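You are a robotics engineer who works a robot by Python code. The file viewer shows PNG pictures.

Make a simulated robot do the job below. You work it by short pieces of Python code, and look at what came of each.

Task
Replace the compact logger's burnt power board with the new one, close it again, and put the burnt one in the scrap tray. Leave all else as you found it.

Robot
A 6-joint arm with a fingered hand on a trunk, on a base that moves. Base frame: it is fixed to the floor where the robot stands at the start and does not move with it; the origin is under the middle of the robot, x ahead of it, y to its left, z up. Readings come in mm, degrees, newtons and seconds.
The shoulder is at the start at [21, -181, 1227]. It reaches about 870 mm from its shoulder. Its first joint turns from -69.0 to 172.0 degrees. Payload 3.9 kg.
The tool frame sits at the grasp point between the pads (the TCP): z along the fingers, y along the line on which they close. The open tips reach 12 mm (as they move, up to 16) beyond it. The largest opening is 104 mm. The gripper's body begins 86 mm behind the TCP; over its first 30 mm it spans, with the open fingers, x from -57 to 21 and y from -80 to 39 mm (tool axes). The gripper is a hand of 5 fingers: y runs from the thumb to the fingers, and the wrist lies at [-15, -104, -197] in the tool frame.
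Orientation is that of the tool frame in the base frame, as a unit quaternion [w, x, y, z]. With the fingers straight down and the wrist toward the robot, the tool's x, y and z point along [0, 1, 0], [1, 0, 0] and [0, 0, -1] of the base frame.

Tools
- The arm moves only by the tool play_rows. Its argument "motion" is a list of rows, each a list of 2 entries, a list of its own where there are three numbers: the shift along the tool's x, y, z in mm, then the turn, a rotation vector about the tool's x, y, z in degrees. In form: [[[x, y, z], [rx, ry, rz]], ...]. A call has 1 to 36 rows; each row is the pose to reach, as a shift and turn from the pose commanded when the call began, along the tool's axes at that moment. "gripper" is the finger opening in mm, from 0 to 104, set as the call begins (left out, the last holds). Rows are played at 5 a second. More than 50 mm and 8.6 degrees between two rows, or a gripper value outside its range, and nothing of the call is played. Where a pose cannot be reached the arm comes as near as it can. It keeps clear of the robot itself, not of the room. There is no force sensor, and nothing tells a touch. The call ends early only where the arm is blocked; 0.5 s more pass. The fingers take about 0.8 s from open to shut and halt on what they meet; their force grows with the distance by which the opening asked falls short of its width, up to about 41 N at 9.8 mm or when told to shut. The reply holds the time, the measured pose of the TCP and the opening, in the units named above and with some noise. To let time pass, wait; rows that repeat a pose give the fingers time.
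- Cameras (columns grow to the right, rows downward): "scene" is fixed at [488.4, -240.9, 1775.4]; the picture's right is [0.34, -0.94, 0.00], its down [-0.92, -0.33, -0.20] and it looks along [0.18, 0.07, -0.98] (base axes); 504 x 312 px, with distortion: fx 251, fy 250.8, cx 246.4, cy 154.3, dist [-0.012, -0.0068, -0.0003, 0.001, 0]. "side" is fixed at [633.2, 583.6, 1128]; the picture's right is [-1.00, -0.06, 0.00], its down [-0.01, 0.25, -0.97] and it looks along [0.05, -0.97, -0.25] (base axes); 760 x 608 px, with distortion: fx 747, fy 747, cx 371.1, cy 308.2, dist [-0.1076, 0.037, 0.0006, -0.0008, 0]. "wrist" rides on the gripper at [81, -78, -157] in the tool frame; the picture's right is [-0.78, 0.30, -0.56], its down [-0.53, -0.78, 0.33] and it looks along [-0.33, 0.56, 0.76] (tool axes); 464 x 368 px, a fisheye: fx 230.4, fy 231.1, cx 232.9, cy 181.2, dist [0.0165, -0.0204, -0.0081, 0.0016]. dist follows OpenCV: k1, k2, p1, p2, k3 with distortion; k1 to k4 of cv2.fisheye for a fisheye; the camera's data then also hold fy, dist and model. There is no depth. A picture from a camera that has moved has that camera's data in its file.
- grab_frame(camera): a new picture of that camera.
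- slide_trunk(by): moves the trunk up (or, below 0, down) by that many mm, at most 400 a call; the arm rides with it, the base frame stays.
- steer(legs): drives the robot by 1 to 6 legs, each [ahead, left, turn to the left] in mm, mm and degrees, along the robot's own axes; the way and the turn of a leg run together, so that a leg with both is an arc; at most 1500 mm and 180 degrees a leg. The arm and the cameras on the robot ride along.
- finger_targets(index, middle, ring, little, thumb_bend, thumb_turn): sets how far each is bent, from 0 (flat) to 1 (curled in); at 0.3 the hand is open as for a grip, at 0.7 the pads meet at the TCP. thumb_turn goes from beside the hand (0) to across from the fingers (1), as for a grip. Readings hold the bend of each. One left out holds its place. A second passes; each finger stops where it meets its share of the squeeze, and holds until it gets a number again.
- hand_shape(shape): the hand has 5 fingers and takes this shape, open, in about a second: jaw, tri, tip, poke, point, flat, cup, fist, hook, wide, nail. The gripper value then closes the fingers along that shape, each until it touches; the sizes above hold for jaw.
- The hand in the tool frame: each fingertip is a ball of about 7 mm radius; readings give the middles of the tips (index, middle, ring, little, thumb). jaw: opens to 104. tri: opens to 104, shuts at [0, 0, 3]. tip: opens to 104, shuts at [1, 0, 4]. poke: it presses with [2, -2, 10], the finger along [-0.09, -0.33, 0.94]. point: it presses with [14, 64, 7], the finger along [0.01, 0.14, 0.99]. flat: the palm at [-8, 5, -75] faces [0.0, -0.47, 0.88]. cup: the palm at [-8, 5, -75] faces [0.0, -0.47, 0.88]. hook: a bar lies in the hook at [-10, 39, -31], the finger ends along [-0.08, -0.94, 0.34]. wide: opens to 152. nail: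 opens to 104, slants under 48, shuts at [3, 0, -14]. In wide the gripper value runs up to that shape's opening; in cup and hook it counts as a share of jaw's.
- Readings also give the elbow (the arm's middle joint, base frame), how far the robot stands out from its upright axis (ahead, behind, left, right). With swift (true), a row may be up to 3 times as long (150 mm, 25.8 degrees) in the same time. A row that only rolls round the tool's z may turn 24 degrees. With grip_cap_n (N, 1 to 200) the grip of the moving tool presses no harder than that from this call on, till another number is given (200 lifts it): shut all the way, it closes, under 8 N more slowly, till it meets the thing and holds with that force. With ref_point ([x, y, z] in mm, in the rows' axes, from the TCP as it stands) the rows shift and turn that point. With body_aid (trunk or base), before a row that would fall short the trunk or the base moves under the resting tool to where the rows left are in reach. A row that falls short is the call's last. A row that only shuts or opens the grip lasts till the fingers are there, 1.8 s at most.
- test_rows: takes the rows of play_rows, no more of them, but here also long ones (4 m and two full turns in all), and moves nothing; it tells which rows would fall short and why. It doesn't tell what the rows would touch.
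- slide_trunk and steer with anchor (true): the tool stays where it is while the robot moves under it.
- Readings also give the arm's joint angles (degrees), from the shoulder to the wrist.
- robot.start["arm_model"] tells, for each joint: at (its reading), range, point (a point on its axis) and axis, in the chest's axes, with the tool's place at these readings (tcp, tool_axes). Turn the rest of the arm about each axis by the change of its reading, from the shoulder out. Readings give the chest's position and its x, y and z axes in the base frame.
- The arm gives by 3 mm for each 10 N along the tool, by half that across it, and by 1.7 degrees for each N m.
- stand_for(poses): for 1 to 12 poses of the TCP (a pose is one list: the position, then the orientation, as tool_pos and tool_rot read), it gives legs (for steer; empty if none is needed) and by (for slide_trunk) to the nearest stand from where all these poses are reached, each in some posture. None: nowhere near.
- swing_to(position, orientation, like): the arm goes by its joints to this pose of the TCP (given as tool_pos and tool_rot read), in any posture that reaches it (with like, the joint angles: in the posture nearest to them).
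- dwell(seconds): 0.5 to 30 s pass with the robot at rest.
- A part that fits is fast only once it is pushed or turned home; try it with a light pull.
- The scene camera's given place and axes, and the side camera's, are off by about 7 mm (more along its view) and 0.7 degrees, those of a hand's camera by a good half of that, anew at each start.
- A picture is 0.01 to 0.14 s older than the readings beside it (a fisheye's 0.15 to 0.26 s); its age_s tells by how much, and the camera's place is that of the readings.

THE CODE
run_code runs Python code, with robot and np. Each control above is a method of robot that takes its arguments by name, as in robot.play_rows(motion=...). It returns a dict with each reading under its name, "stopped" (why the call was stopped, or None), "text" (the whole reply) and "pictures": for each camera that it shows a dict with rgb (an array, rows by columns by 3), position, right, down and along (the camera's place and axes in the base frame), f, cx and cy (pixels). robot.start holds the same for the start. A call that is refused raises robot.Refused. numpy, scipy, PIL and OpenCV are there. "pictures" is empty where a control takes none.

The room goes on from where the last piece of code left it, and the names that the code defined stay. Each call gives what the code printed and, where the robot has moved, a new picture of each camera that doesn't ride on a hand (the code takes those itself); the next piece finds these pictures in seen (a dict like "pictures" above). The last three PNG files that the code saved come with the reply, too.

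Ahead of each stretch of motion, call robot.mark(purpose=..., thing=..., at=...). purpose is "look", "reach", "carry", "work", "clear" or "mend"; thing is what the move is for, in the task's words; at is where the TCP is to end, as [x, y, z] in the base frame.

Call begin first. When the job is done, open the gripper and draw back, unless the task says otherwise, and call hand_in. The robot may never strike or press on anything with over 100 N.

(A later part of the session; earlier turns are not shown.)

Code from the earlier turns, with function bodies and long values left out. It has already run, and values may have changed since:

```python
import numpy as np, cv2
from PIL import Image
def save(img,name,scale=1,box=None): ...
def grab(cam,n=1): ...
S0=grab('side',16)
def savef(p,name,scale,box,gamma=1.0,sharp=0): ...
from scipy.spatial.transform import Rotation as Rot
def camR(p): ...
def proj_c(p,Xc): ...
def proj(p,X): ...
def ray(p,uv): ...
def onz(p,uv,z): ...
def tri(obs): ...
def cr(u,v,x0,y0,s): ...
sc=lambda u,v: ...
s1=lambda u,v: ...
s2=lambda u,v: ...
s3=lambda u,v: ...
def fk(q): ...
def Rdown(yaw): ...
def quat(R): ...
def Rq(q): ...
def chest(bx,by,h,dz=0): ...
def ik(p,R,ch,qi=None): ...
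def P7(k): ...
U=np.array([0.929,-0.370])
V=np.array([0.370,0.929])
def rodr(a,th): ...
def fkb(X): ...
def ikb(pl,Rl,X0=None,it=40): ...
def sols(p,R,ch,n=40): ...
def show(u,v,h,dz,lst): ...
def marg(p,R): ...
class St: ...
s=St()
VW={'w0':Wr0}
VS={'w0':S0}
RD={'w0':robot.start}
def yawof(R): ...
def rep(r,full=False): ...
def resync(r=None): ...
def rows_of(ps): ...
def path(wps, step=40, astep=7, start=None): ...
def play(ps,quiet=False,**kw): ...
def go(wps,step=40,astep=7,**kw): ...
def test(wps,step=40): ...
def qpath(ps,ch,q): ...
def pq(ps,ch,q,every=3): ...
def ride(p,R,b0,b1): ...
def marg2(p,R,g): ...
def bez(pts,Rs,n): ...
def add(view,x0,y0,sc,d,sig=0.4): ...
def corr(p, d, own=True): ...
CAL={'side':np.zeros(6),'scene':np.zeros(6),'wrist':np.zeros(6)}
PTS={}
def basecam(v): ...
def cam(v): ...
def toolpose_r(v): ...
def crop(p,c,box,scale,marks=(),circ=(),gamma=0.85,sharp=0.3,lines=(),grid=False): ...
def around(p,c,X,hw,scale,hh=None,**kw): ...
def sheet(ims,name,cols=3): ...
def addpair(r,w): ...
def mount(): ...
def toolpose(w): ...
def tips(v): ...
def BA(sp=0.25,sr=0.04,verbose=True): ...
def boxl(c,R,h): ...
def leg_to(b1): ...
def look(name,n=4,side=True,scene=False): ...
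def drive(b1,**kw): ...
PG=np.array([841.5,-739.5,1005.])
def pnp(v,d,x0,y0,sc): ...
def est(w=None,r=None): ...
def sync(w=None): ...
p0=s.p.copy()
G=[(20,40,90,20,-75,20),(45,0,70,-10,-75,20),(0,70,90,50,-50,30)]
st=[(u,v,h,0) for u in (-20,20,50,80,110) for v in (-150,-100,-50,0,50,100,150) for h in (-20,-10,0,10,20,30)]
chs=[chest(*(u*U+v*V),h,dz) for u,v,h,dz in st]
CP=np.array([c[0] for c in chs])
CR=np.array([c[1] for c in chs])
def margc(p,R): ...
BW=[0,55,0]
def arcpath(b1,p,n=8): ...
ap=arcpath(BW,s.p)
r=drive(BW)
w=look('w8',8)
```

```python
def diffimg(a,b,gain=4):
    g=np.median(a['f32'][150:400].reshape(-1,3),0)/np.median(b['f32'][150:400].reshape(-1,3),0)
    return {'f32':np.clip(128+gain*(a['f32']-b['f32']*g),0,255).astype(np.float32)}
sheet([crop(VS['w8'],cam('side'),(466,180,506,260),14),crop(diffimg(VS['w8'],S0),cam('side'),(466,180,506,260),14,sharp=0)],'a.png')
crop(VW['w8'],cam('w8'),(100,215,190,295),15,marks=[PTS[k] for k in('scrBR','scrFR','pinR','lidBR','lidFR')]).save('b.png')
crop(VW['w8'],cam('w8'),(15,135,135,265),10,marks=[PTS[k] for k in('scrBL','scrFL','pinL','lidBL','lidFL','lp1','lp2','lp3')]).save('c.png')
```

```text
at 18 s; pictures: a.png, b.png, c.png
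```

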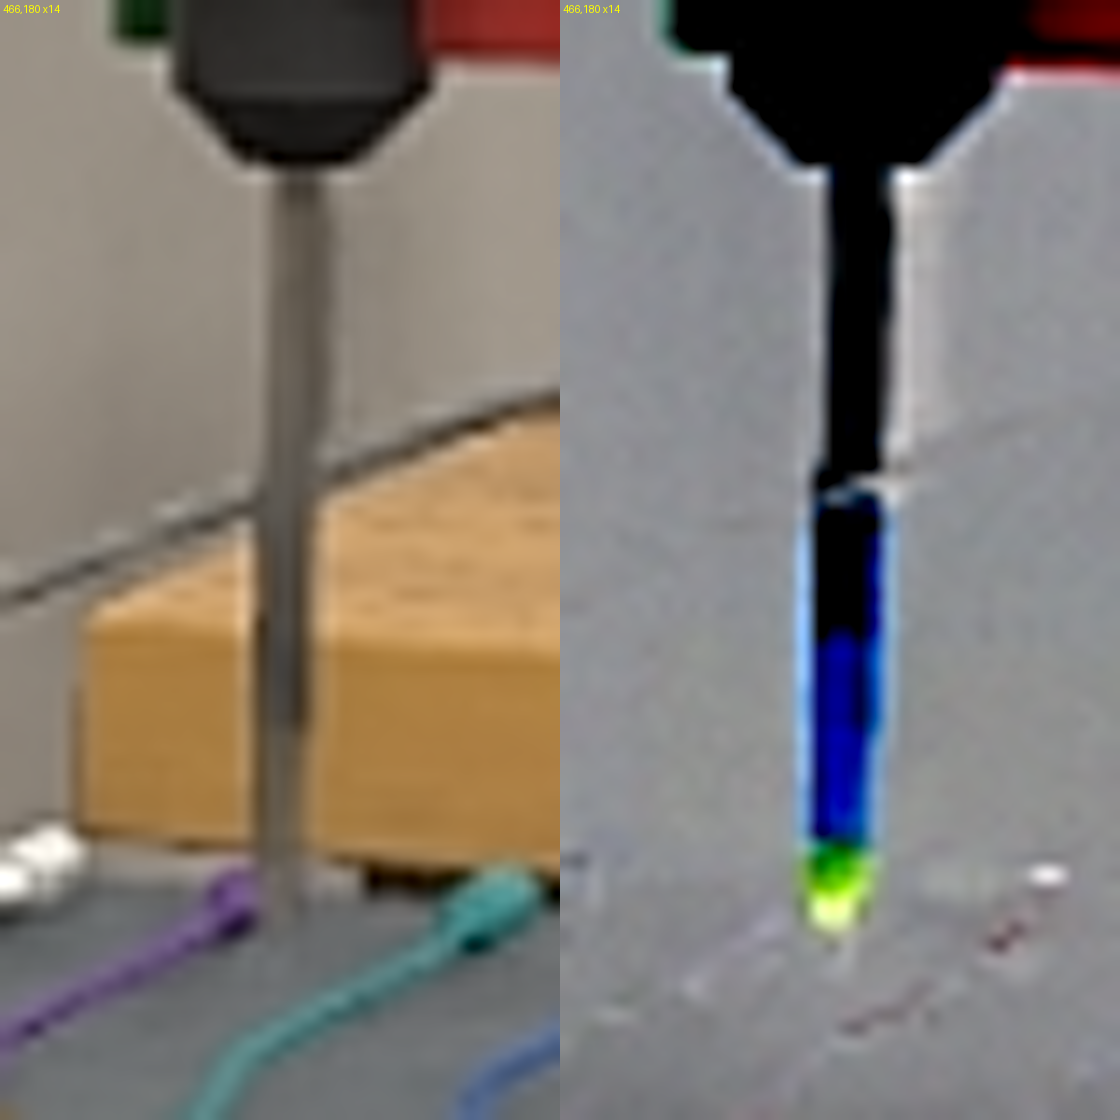

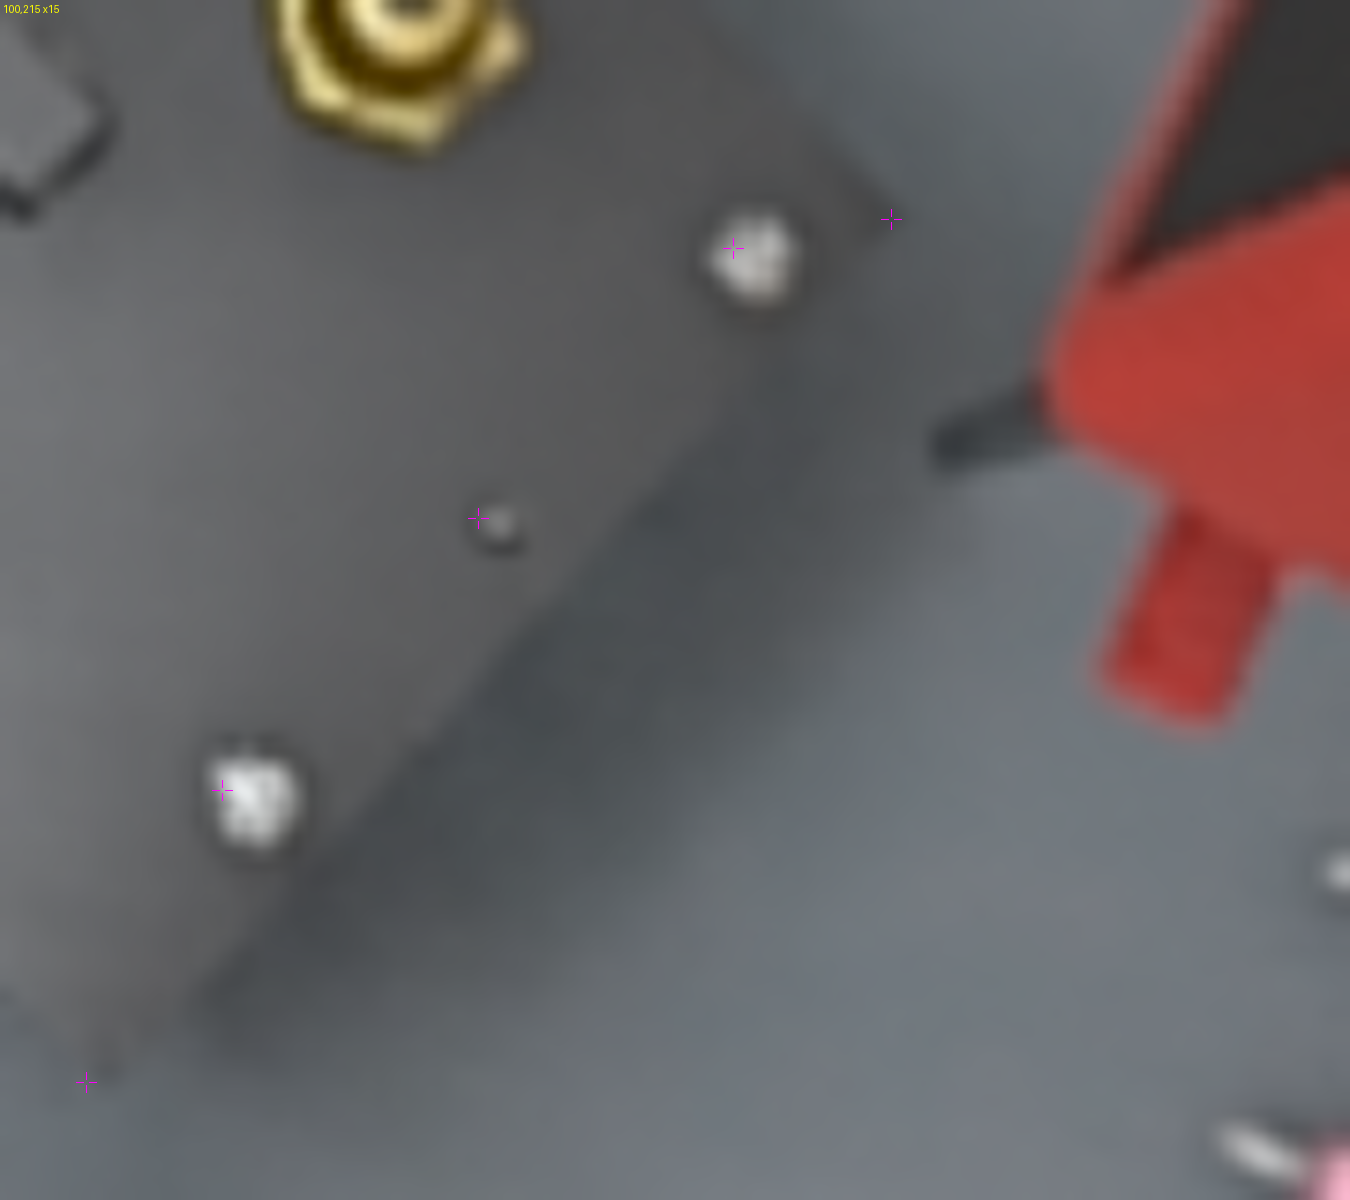

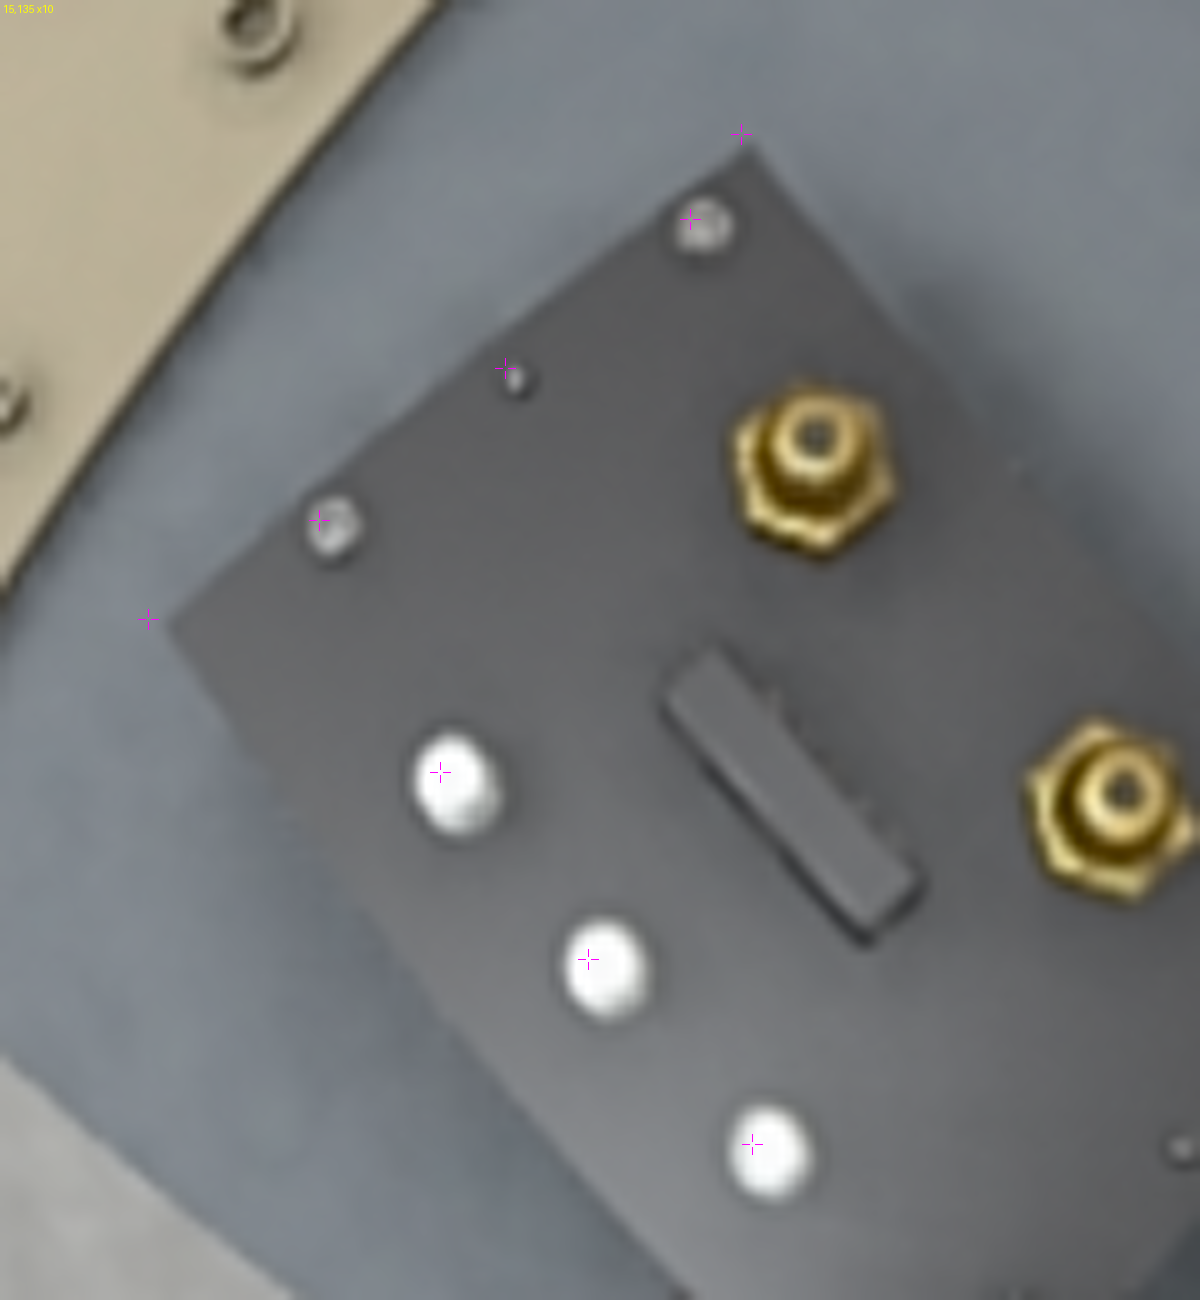

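```python
add('w8',100,215,15,dict(scrBR=(753,258),scrFR=(254,801),pinR=(499,526),lidBR=(908,222)),0.3)
add('w8',15,135,10,dict(scrBL=(703,225),scrFL=(334,524),pinL=(516,380),lidBL=(751,143),lidFL=(165,625),lp1=(452,777),lp2=(603,965),lp3=(768,1149),gl1=(817,437),gl2=(1124,792),ring2=(255,25)),0.3)
add('w2',0,130,9,dict(gl1=(643,316),gl2=(887,636)),0.3)
add('side',380,240,7,dict(gl1=(379,192),gl2=(577,138)),0.5)
BA(sp=0.8,sr=0.12,verbose=['scr','gl','so'])
def truetool(v):
    # tool pose consistent with the corrected camera pose of that view
    p,R=toolpose(v); c=cam(v); c1=corr(VW[v],CAL['wrist']); dR=camR(c).T@camR(c1)
    return c['position']+dR@(p-c1['position']),dR@R
tip,e=tri([(cam('w8'),cr(946,447,100,215,15)),(cam('side'),cr(273,925,466,180,14))]); print('tip',tip,e)
top,e=tri([(cam('w8'),cr(1370,427,60,150,7)),(cam('side'),cr(540,74,400,90,6))]); print('top',top,e)
p,R=truetool('w8'); print(p,R.T@(tip-p),R.T@(top-p),(top-tip)/np.linalg.norm(top-tip)*57.3,np.linalg.norm(top-tip))
```

```text
cost 66.4955767307261 n 257
side [-1.19  2.54  6.22 -0.46  0.   -0.06] sd [1.95 1.31 1.5  0.07 0.09 0.07]
scene [ 0.57  3.15 -1.48 -0.11 -0.3  -0.04] sd [2.5  2.96 1.37 0.18 0.15 0.09]
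wrist [ 4.22  2.78  5.22 -0.22 -0.    0.29] sd [0.51 0.56 0.75 0.11 0.1  0.09]
tips [[-0.6, 0.2], [-0.8, -0.4], [0.1, -0.2], [0.2, -0.2], [0.4, 0.6], [1.1, -0.2], [-0.1, -0.2], [-0.9, -0.3], [-0.3, -0.1], [-0.0, 0.6], [-0.1, 0.9]]
scene rms 0.20  []
side rms 0.24  []
w0 rms 0.39 [ 0.21 -0.08 -0.08 -0.05 -0.    0.06] [('pb4', (0.3, -1.2)), ('blkBL', (0.4, -0.8)), ('blkFR', (1.3, 0.0))]
w1 rms 0.28 [ 0.87  0.06 -0.66  0.04  0.11  0.03] [('ytop', (1.0, -0.3))]
w2 rms 0.25 [-0.54 -0.36  0.66 -0.02 -0.04  0.04] [('matBR', (0.1, -0.8))]
w3 rms 0.22 [-0.27  0.3  -0.03  0.04 -0.03 -0.09] []
w5 rms 0.15 [ 0.78 -0.8   0.86  0.03  0.11 -0.07] []
w8 rms 0.12 [-0.5  -0.24 -0.71  0.04 -0.12  0.07] []
gl1 [ 603.73 -464.84  905.69] [0.56 0.78 0.8 ]
gl2 [ 559.71 -521.82  906.03] [0.52 0.77 0.85]
scrBL [ 640.84 -435.57  886.36] [0.59 0.8  0.58]
scrBR [ 542.35 -564.74  886.37] [0.51 0.8  0.58]
scrFL [ 576.96 -387.45  886.38] [0.56 0.84 0.58]
scrFR [ 478.39 -516.31  886.37] [0.51 0.83 0.58]
so1 [ 671.84 -106.45  839.81] [0.95 1.   0.69]
so2 [ 656.79 -144.41  839.85] [0.9  0.96 0.68]
so3 [ 641.71 -182.73  839.83] [0.83 0.89 0.68]
so4 [ 626.71 -220.41  839.82] [0.79 0.86 0.68]
so5 [ 611.43 -258.18  835.23] [0.78 0.88 0.67]
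so6 [ 596.55 -296.58  835.27] [0.74 0.88 0.67]
so7 [624.76 -83.03 835.28] [0.92 1.02 0.68]
tip [ 520.87 -579.12  917.04] [-0.01  0.03 -0.03 -0.01]
top [ 521.44 -576.36 1135.74] [ 0.04 -0.13  0.28  0.13]
[ 522.1  -578.76 1095.83] [ -0.75  -0.6  178.8 ] [  2.01  -1.55 -39.9 ] [ 0.15  0.72 57.3 ] 218.7192987190378
at 18 s; pictures: none, as the robot has not moved
```

```python
class D: pass
D.tip=R.T@(tip-p); D.ax=R.T@(tip-top)/np.linalg.norm(tip-top)
def align(a,b):
    a=a/np.linalg.norm(a); b=b/np.linalg.norm(b); v=np.cross(a,b); n=np.linalg.norm(v)
    return np.eye(3) if n<1e-9 else Rot.from_rotvec(v/n*np.arctan2(n,a@b)).as_matrix()
def tp(X,yaw):
    R=Rdown(yaw)@align(D.ax,np.array([0,0,1.])); return np.array(X,float)-R@D.tip,R
def smooth(P0,P1,n,hold=2):
    rv=Rot.from_matrix(P1[1]@P0[1].T).as_rotvec(); out=[]
    for i in range(1,n+1):
        t=i/n; t=t*t*(3-2*t)*0.6+0.4*t
        out.append((P0[0]+(P1[0]-P0[0])*t,Rot.from_rotvec(rv*t).as_matrix()@P0[1]))
    return out+[P1]*hold
s.p,s.R=(np.array(est(VW['w8'])[0])+p)/2,R
Y=-15
T=tp(PTS['scrBR']+[0,0,6],Y)
robot.mark(purpose='reach',thing='lid screw, back right',at=T[0].round(0).tolist())
ps=bez([s.p,T[0]+[0,0,22],T[0]],[s.R,T[1]],5)+[T]*2
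r=play(ps)
def hoverview(v,X,Xt=None,extra=(),name='a.png',bg=None):
    p,R=est(VW[v],RD[v]); t=p+R@D.tip
    a=around(VW[v],cam(v),X,24,15,marks=[X,t]+list(extra)); b=around(VS[v],cam('side'),X+[0,0,8],18,15,hh=24,marks=[X,t])
    c=around(diffimg(VS[v],bg or S0),cam('side'),X+[0,0,8],14,15,hh=24,marks=[X,t],sharp=0)
    o=Image.new('RGB',(a.width+b.width+c.width,720)); o.paste(a,(0,0)); o.paste(b,(a.width,0)); o.paste(c,(a.width+b.width,0)); o.save(name)
w=look('h1',6); print(r['fingertips'])
hoverview('h1',PTS['scrBR'])
```

```text
t 20.0 stop None pos [ 544.6 -566.2 1069.9] err [ 1.3   0.35 -1.26] rerr [-0.1   0.03 -0.37] yaw -15.4 w 30.9 q [44.7, 45.6, 0.0, 59.2, 37.9, -73.8, -7.4]
h1 tool [ 543.71 -567.15 1069.85] minus cmd [ 0.41 -0.6  -1.31] [-0.15  0.02 -0.27]
[[6.6, 23.2, 4.9], [-10.4, 23.7, 5.1], [-27.2, 14.5, -0.9], [-43.0, 18.9, -12.9], [0.4, -27.8, 3.0]]
crop 137 221 15
crop 453 237 15
crop 457 237 15
at 20 s; pictures: scene, side, a.png
```

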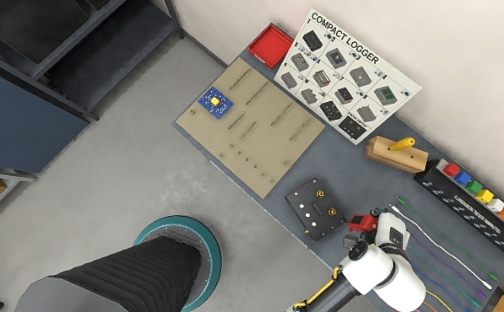

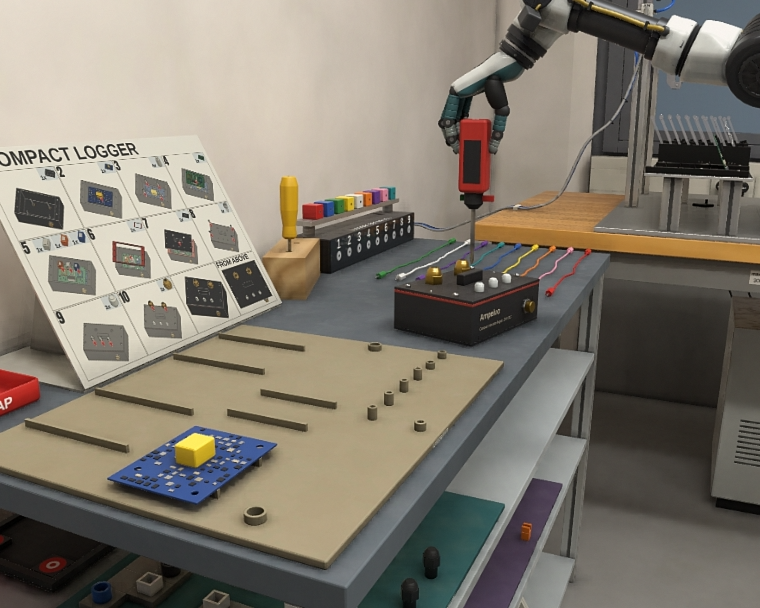

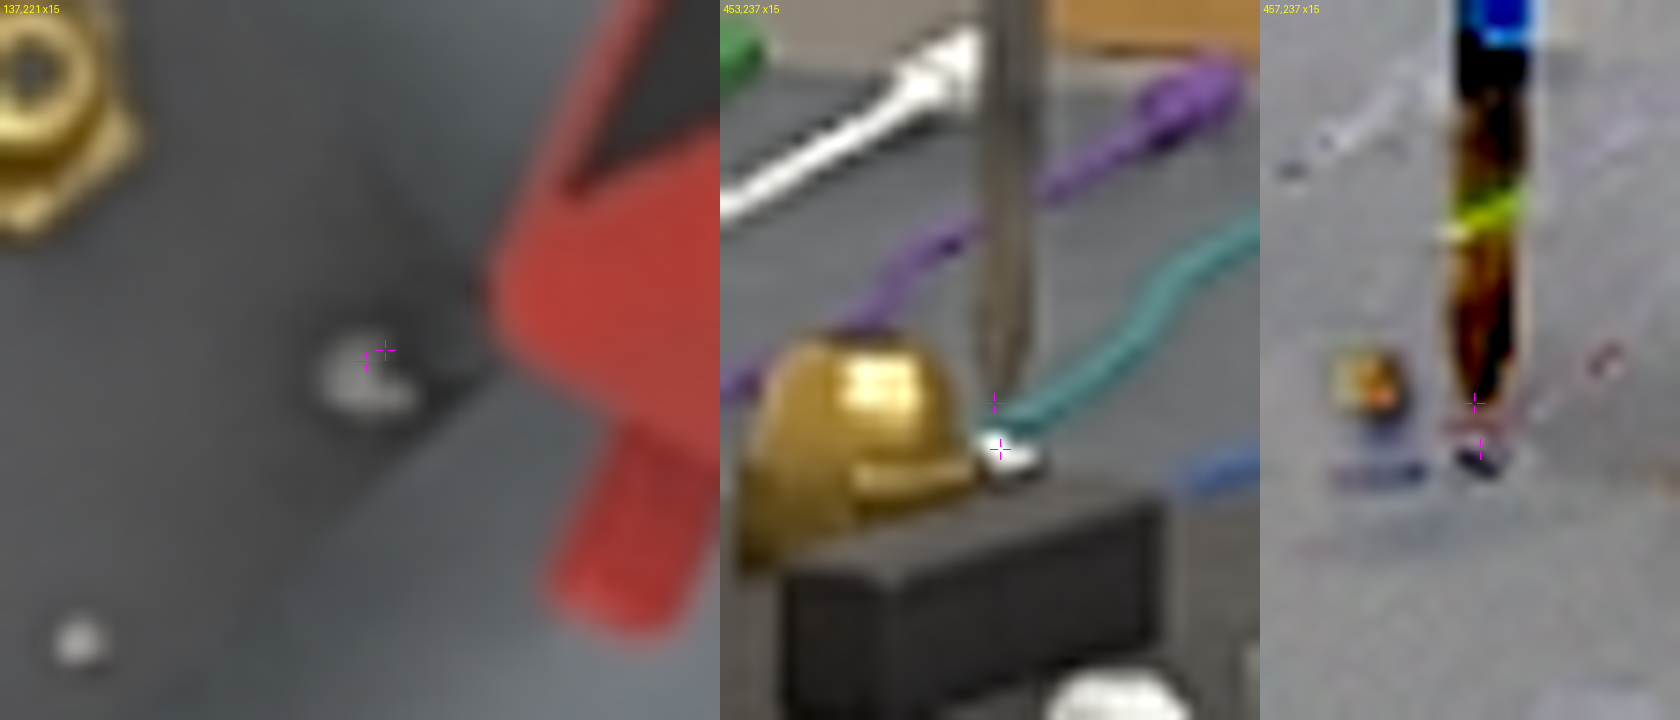

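```python
VW['h1']=grab('wrist',16)
def enh(p,lo,hi): return {'f32':np.clip((p['f32']-lo)/(hi-lo)*255,0,255).astype(np.float32)}
a=crop(enh(VW['h1'],25,120),cam('h1'),(150,230,182,262),24,sharp=0.6,gamma=1)
b=crop(enh(VW['w8'],25,120),cam('w8'),(150,230,182,262),24,sharp=0.6,gamma=1)
sheet([a,b],'a.png')
crop(VW['h1'],cam('h1'),(25,135,185,295),9,marks=[PTS[k] for k in('scrBL','scrFL','pinL','scrFR','pinR','gl1','gl2','lp1','lp2','lp3')]).save('b.png')
def redness(p):
    f=p['f32']; return (f[...,0]-0.5*(f[...,1]+f[...,2])).astype(np.float32)
def shift(a,b,box):
    x0,y0,x1,y1=box; M=np.eye(2,3,dtype=np.float32)
    cc,M=cv2.findTransformECC(a[y0:y1,x0:x1].copy(),b[y0:y1,x0:x1].copy(),M,cv2.MOTION_TRANSLATION,(3,100,1e-6),None,1); return M[:,2],round(cc,3)
for v in ('w6','w7','h1'):
    print(v,[shift(redness(VW['w8']),redness(VW[v]),b) for b in ((164,228,184,252),(170,252,188,266),(200,185,222,228),(245,200,262,222))])
```

```text
w6 [(array([ 0.64, -0.37], dtype=float32), 0.937), (array([ 0.76, -1.36], dtype=float32), 0.916), (array([ 1.96, -1.21], dtype=float32), 0.995), (array([ 1.81, -0.32], dtype=float32), 0.951)]
w7 [(array([-0.44,  1.4 ], dtype=float32), 0.913), (array([-0.7 ,  0.09], dtype=float32), 0.916), (array([1.08, 0.03], dtype=float32), 0.987), (array([0.71, 1.19], dtype=float32), 0.966)]
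h1 [(array([0.13, 0.37], dtype=float32), 0.993), (array([0.17, 0.31], dtype=float32), 0.995), (array([0.32, 0.38], dtype=float32), 0.978), (array([0.48, 0.26], dtype=float32), 0.966)]
at 20 s; pictures: a.png, b.png
```

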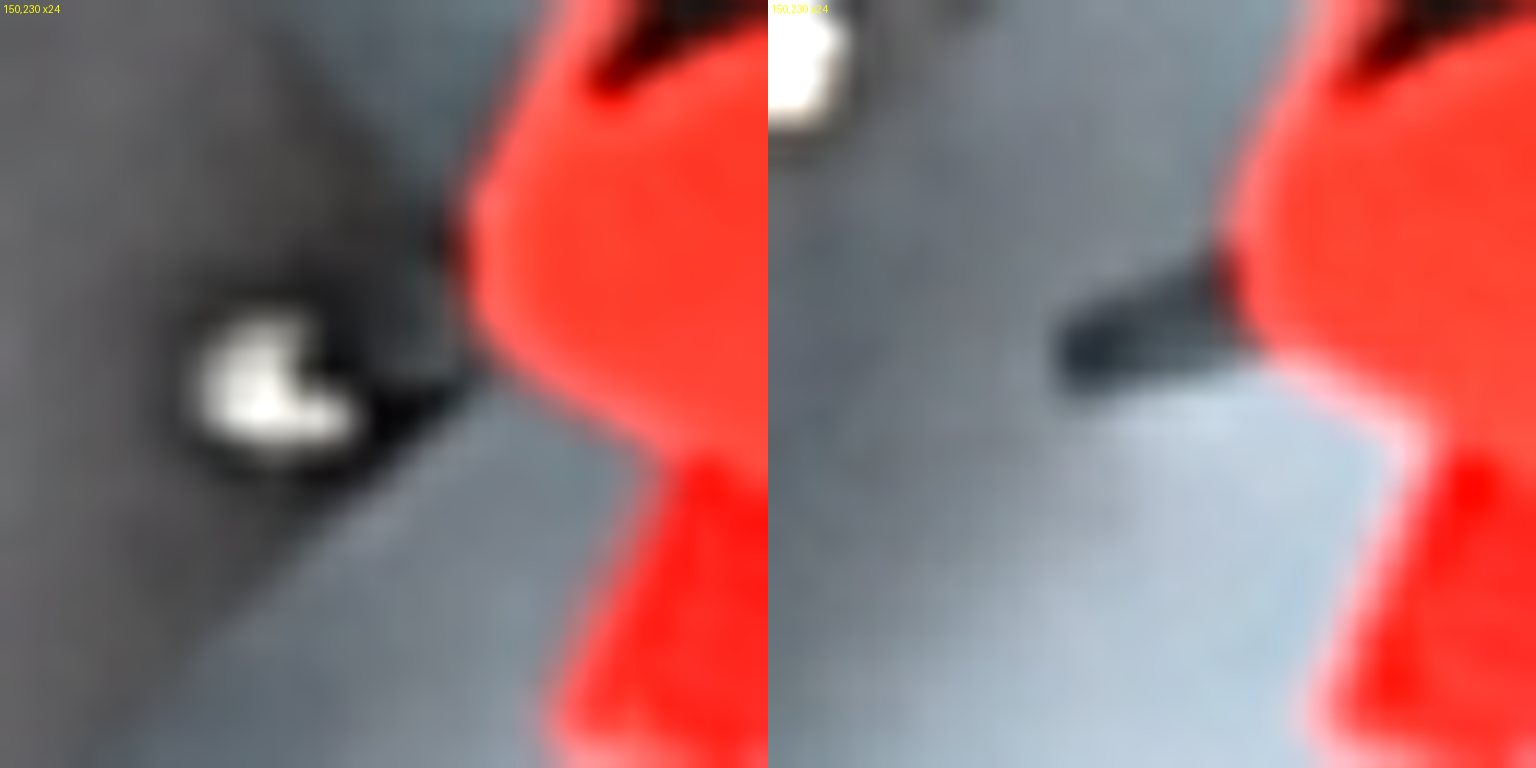

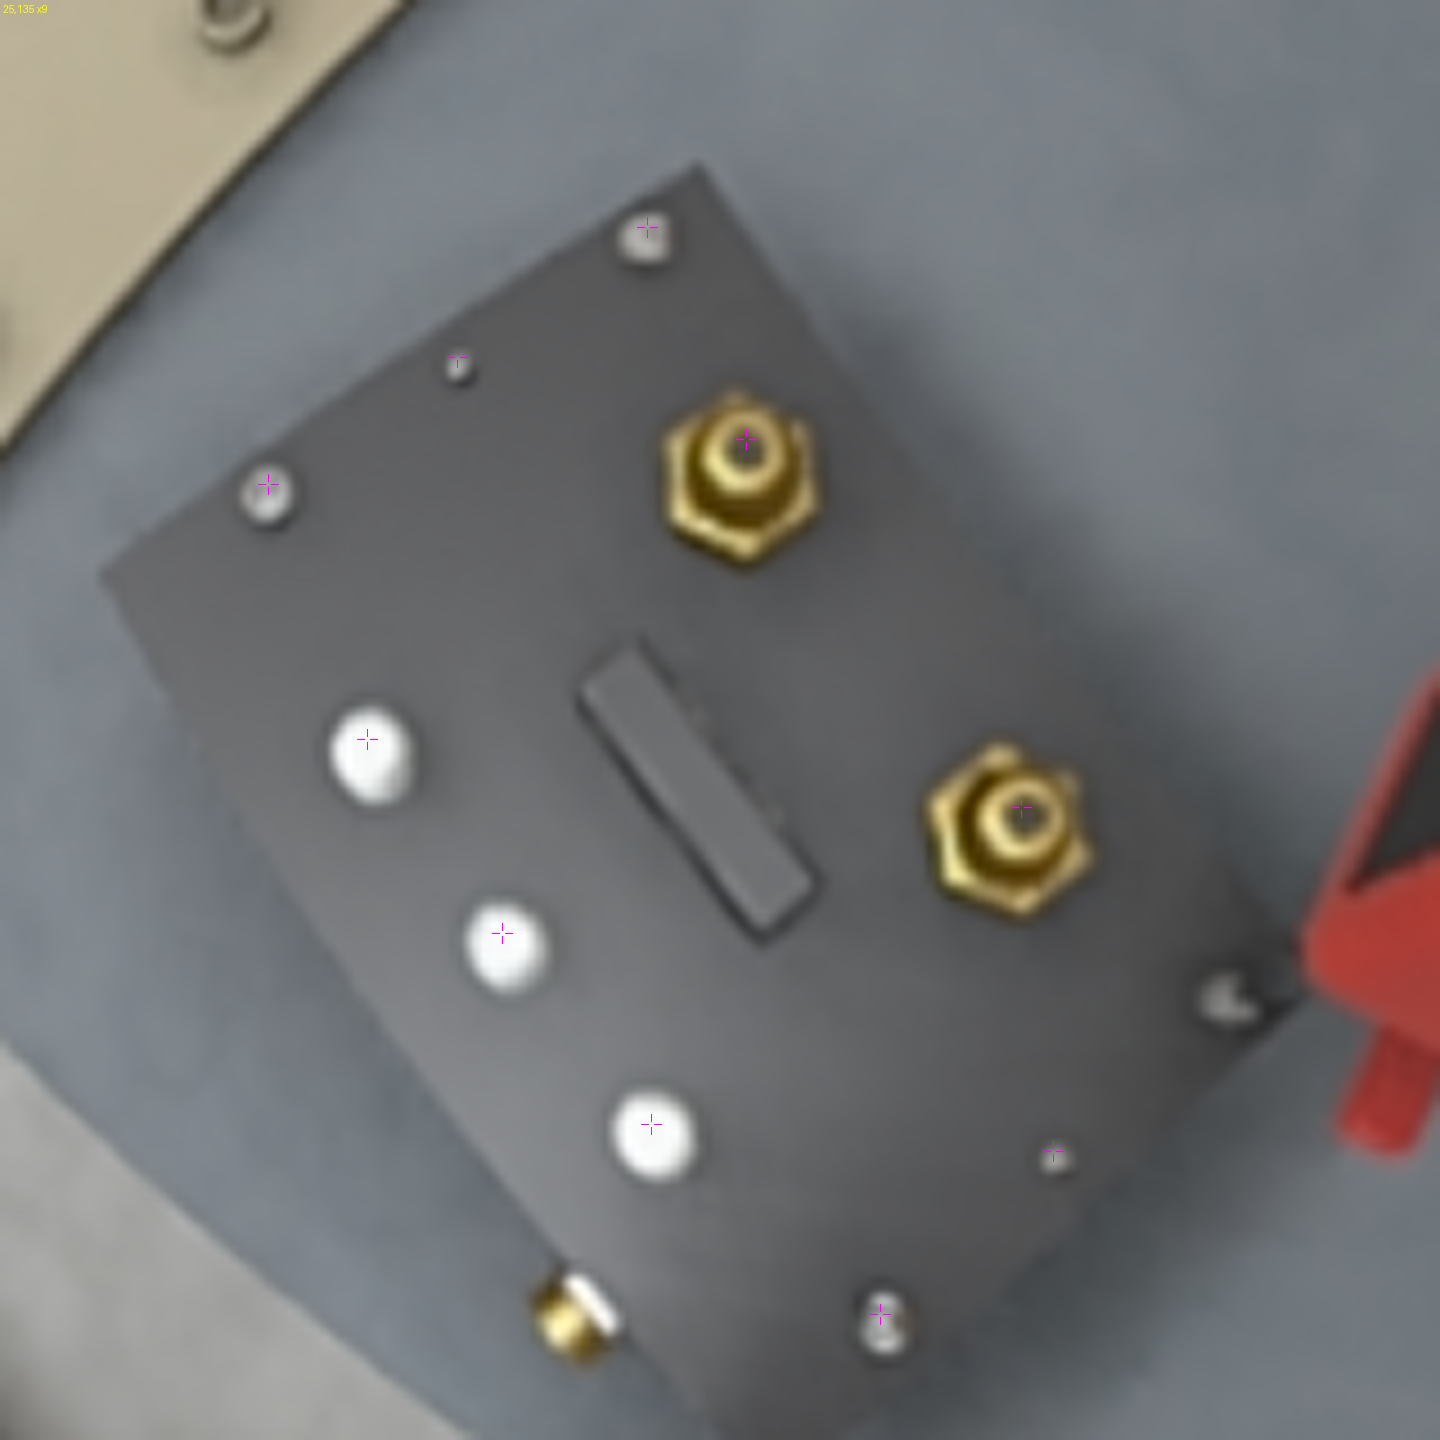

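```python
def off(v,uv_t,z_t,uv_p,z_p):
    c=cam(v); return onz(c,uv_t,z_t)[0]-onz(c,uv_p,z_p)[0]
d=off('h1',cr(285,383,150,230,24),886.4,cr(312,361,150,230,24),890.5); print(d)
dxy=np.array([d[0]*0.6,d[1],0])
p0=s.p+dxy
robot.mark(purpose='work',thing='lid screw, back right',at=(p0+[0,0,-9]).round(0).tolist())
r=play([(p0+[0,0,-z],s.R) for z in (0.5,3,5.5,7.5,9,9)])
w=look('h2',4); print(r['fingertips'])
hoverview('h2',PTS['scrBR'])
def track(v,ref='w8'): print(v,[shift(redness(VW[ref]),redness(VW[v]),b)[0].round(2).tolist() for b in ((164,228,184,252),(170,252,188,266),(200,185,222,228),(245,200,262,222))])
track('h2')
```

```text
[-1.12  0.41 -4.1 ]
t 21.4 stop None pos [ 543.5 -566.7 1065.9] err [ 0.88 -0.56  3.74] rerr [-0.28 -0.11 -0.37] yaw -15.4 w 31.6 q [44.5, 45.4, 0.0, 58.5, 37.9, -72.8, -7.8]
h2 tool [ 543.42 -567.36 1065.76] minus cmd [ 0.8  -1.22  3.6 ] [-0.4  -0.23 -0.23]
[[6.6, 23.2, 4.9], [-11.0, 23.2, 3.8], [-27.2, 14.5, -0.9], [-43.0, 18.9, -12.9], [0.4, -27.8, 3.0]]
crop 137 221 15
crop 453 237 15
crop 457 237 15
h2 [[1.0800000429153442, 1.2200000286102295], [1.5399999618530273, 0.7300000190734863], [0.9100000262260437, 0.5], [0.8700000047683716, 0.6100000143051147]]
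at 22 s; pictures: scene, side, a.png
```

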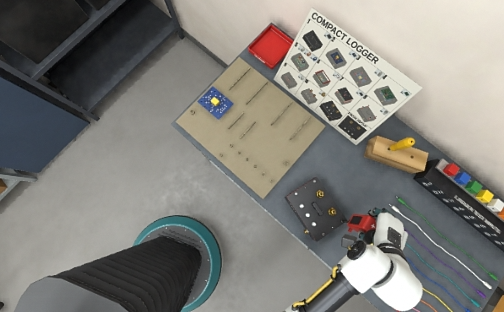

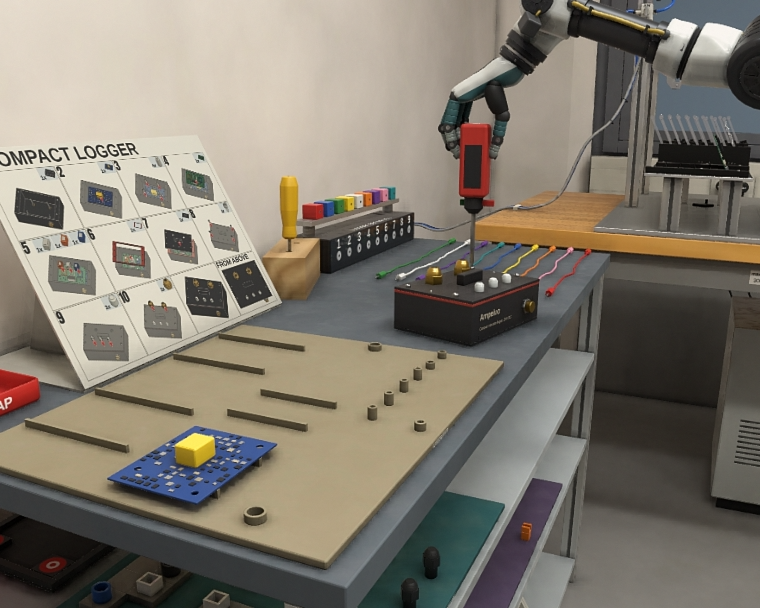

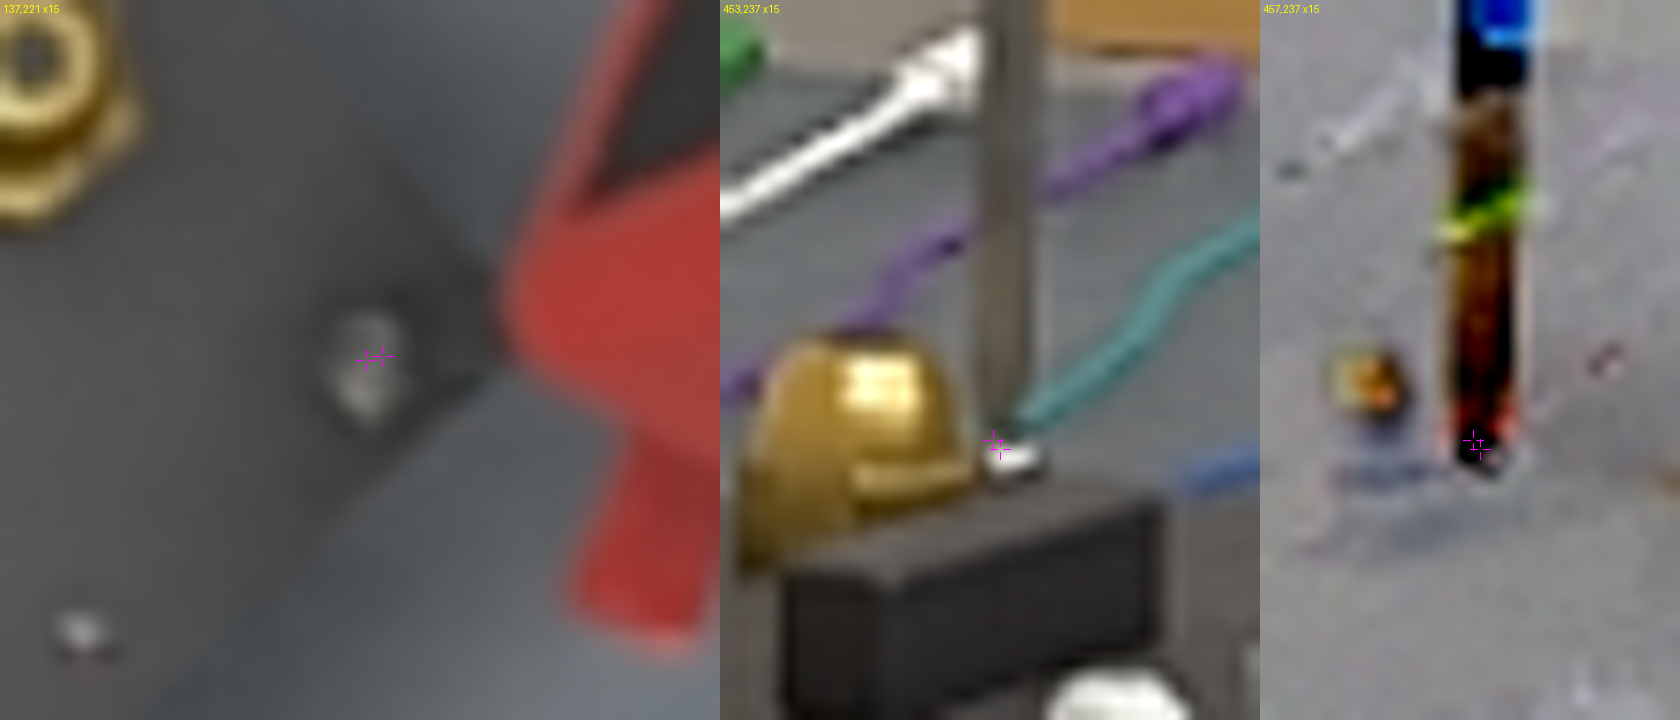

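```python
r=robot.dwell(seconds=1.0); rep(r)
w=look('h3',4); print(r['fingertips'])
hoverview('h3',PTS['scrBR']); track('h3')
sheet([crop(VS[v],cam('side'),(445,110,505,280),6) for v in('h1','h2','h3')],'b.png')
```

```text
t 23.4 stop None pos [ 543.6 -566.3 1063.4] err [ 0.98 -0.16  1.24] rerr [0.06 0.   0.05] yaw -15.0 w 31.5 q [44.5, 45.3, 0.0, 58.2, 38.2, -72.9, -8.2]
h3 tool [ 543.09 -566.42 1062.51] minus cmd [ 0.47 -0.28  0.35] [0.1  0.16 0.02]
[[6.7, 22.9, 4.8], [-11.8, 24.3, 4.0], [-27.2, 14.5, -0.9], [-43.0, 18.9, -12.9], [0.4, -27.8, 3.0]]
crop 139 220 15
crop 453 237 15
crop 457 237 15
h3 [[0.9100000262260437, 1.0299999713897705], [1.590000033378601, 0.12999999523162842], [1.0099999904632568, 0.05000000074505806], [0.8600000143051147, 0.4699999988079071]]
at 23 s; pictures: scene, side, a.png, b.png
```

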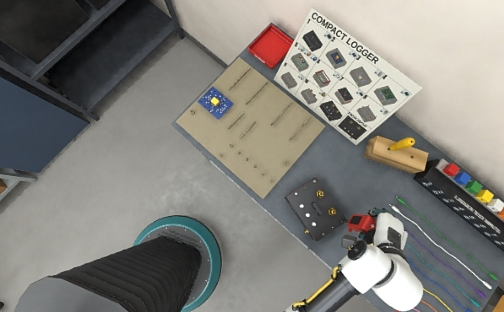

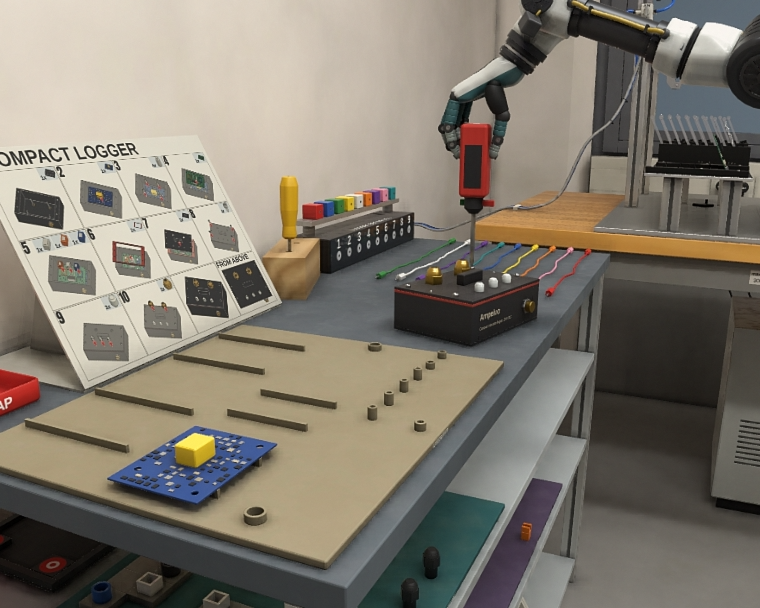

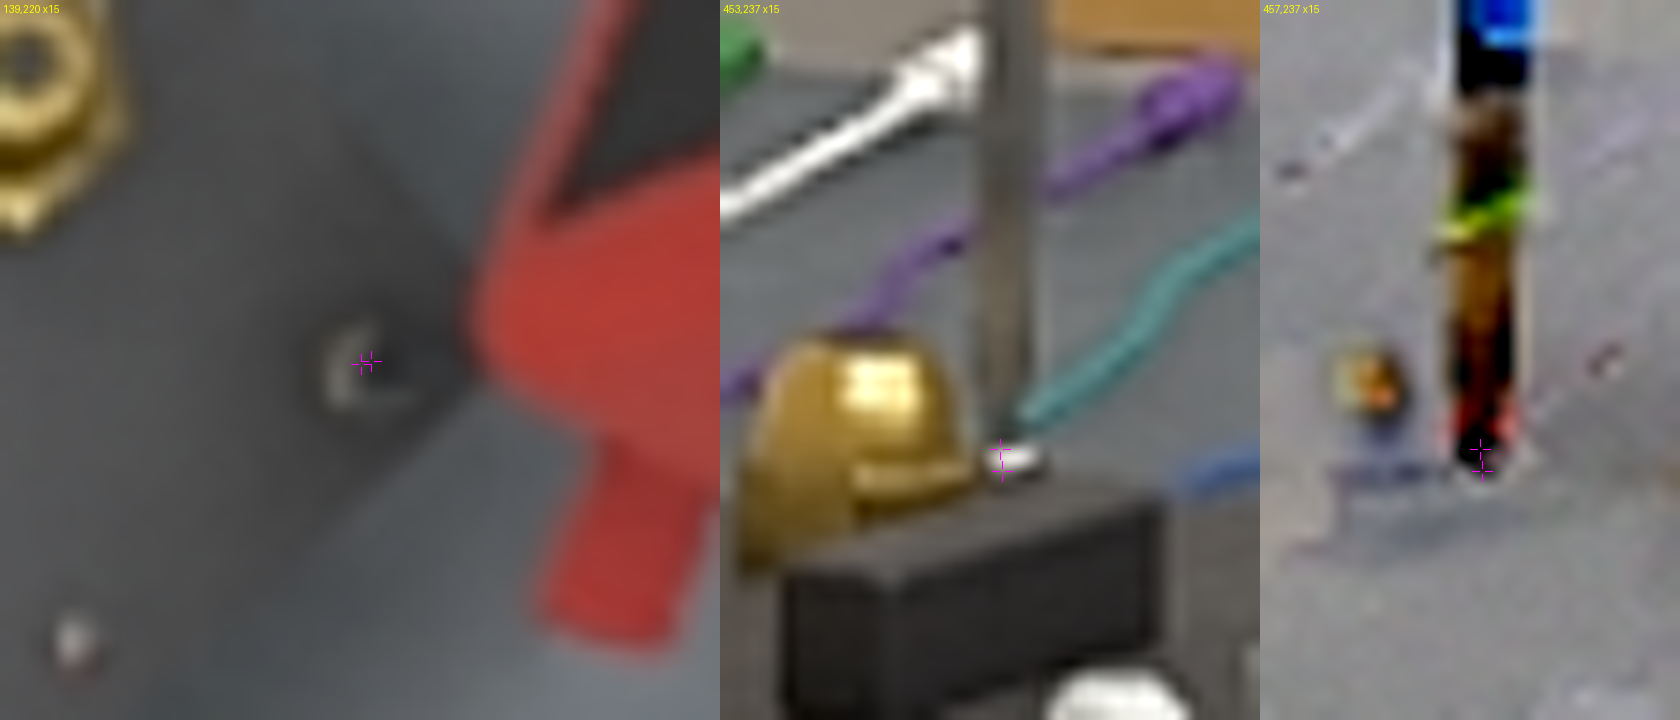

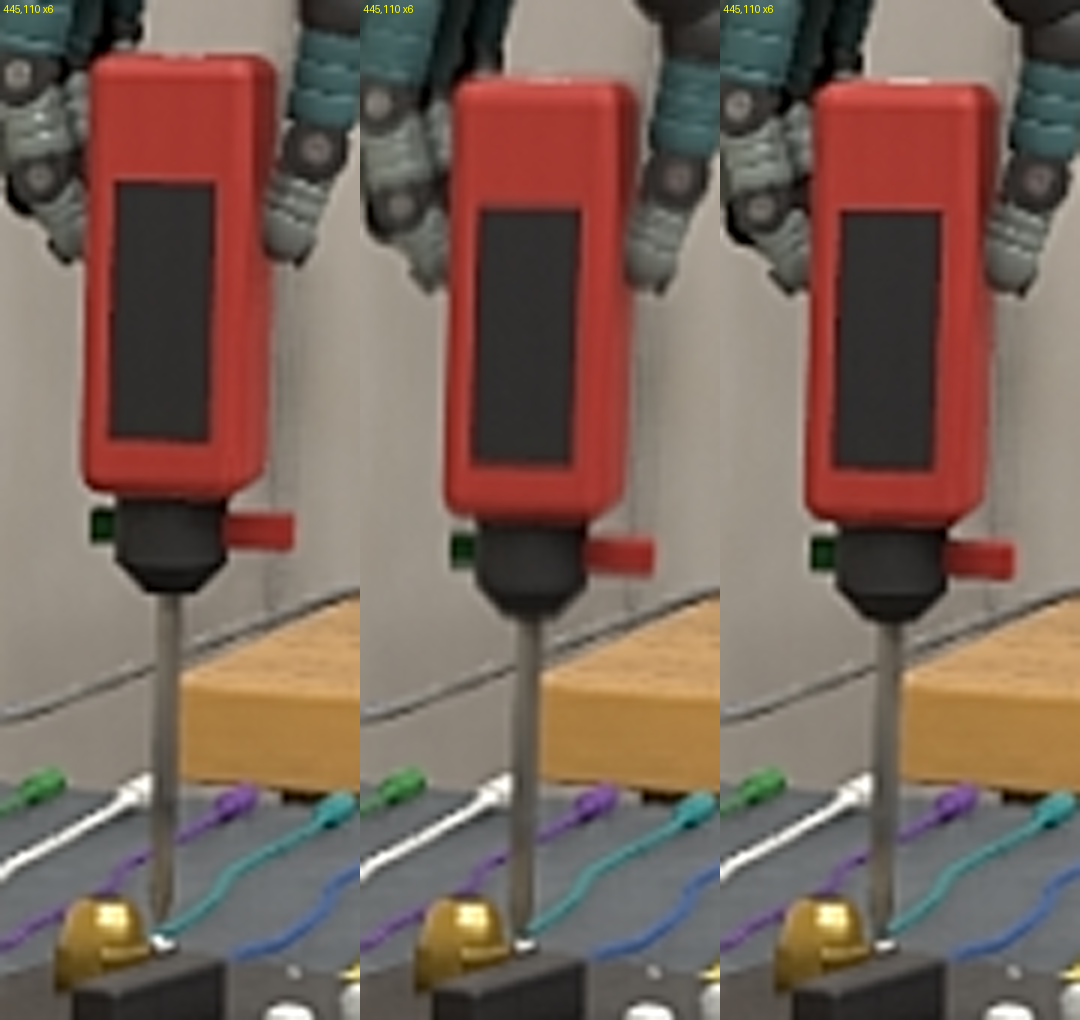

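```python
robot.mark(purpose='work',thing='lid screw, back right',at=(s.p+[0,0,-3.5]).round(0).tolist())
p0=s.p.copy()
r=play([(p0+[0,0,-z],s.R) for z in (2,3.5,3.5,3.5,3.5,3.5)])
w=look('h4',3); print(r['fingertips'])
hoverview('h4',PTS['scrBR']); track('h4')
sheet([crop(VS[v],cam('side'),(445,110,505,280),6) for v in('h1','h3','h4')],'b.png')
```

```text
t 24.9 stop None pos [ 543.1 -566.8 1063. ] err [ 0.48 -0.66  4.34] rerr [-0.28 -0.12  0.37] yaw -14.6 w 31.4 q [44.5, 45.4, 0.0, 57.9, 38.5, -72.6, -8.7]
h4 tool [ 542.32 -566.88 1062.71] minus cmd [-0.3  -0.74  4.05] [-0.18 -0.18  0.33]
[[6.7, 22.9, 4.8], [-10.3, 23.9, 4.4], [-27.2, 14.5, -0.9], [-43.0, 18.9, -12.9], [0.4, -27.8, 3.0]]
crop 138 220 15
crop 453 237 15
crop 457 237 15
Traceback (most recent call last):
  File "code42", line 6, in <module>
    hoverview('h4',PTS['scrBR']); track('h4')
                                  ~~~~~^^^^^^
  File "code40", line 11, in track
    def track(v,ref='w8'): print(v,[shift(redness(VW[ref]),redness(VW[v]),b)[0].round(2).tolist() for b in ((164,228,184,252),(170,252,188,266),(200,185,222,228),(245,200,262,222))])
                                    ~~~~~^^^^^^^^^^^^^^^^^^^^^^^^^^^^^^^^^^^
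  File "code39", line 12, in shift
    cc,M=cv2.findTransformECC(a[y0:y1,x0:x1].copy(),b[y0:y1,x0:x1].copy(),M,cv2.MOTION_TRANSLATION,(3,100,1e-6),None,1); return M[:,2],round(cc,3)
         ~~~~~~~~~~~~~~~~~~~~^^^^^^^^^^^^^^^^^^^^^^^^^^^^^^^^^^^^^^^^^^^^^^^^^^^^^^^^^^^^^^^^^^^^^^^^^^^^^^^^^^^^^^^^^^
cv2.error: OpenCV(4.12.0) /io/opencv/modules/video/src/ecc.cpp:589: error: (-7:Iterations do not converge) The algorithm stopped before its convergence. The correlation is going to be minimized. Images may be uncorrelated or non-overlapped in function 'findTransformECC'
at 25 s; pictures: scene, side, a.png
```

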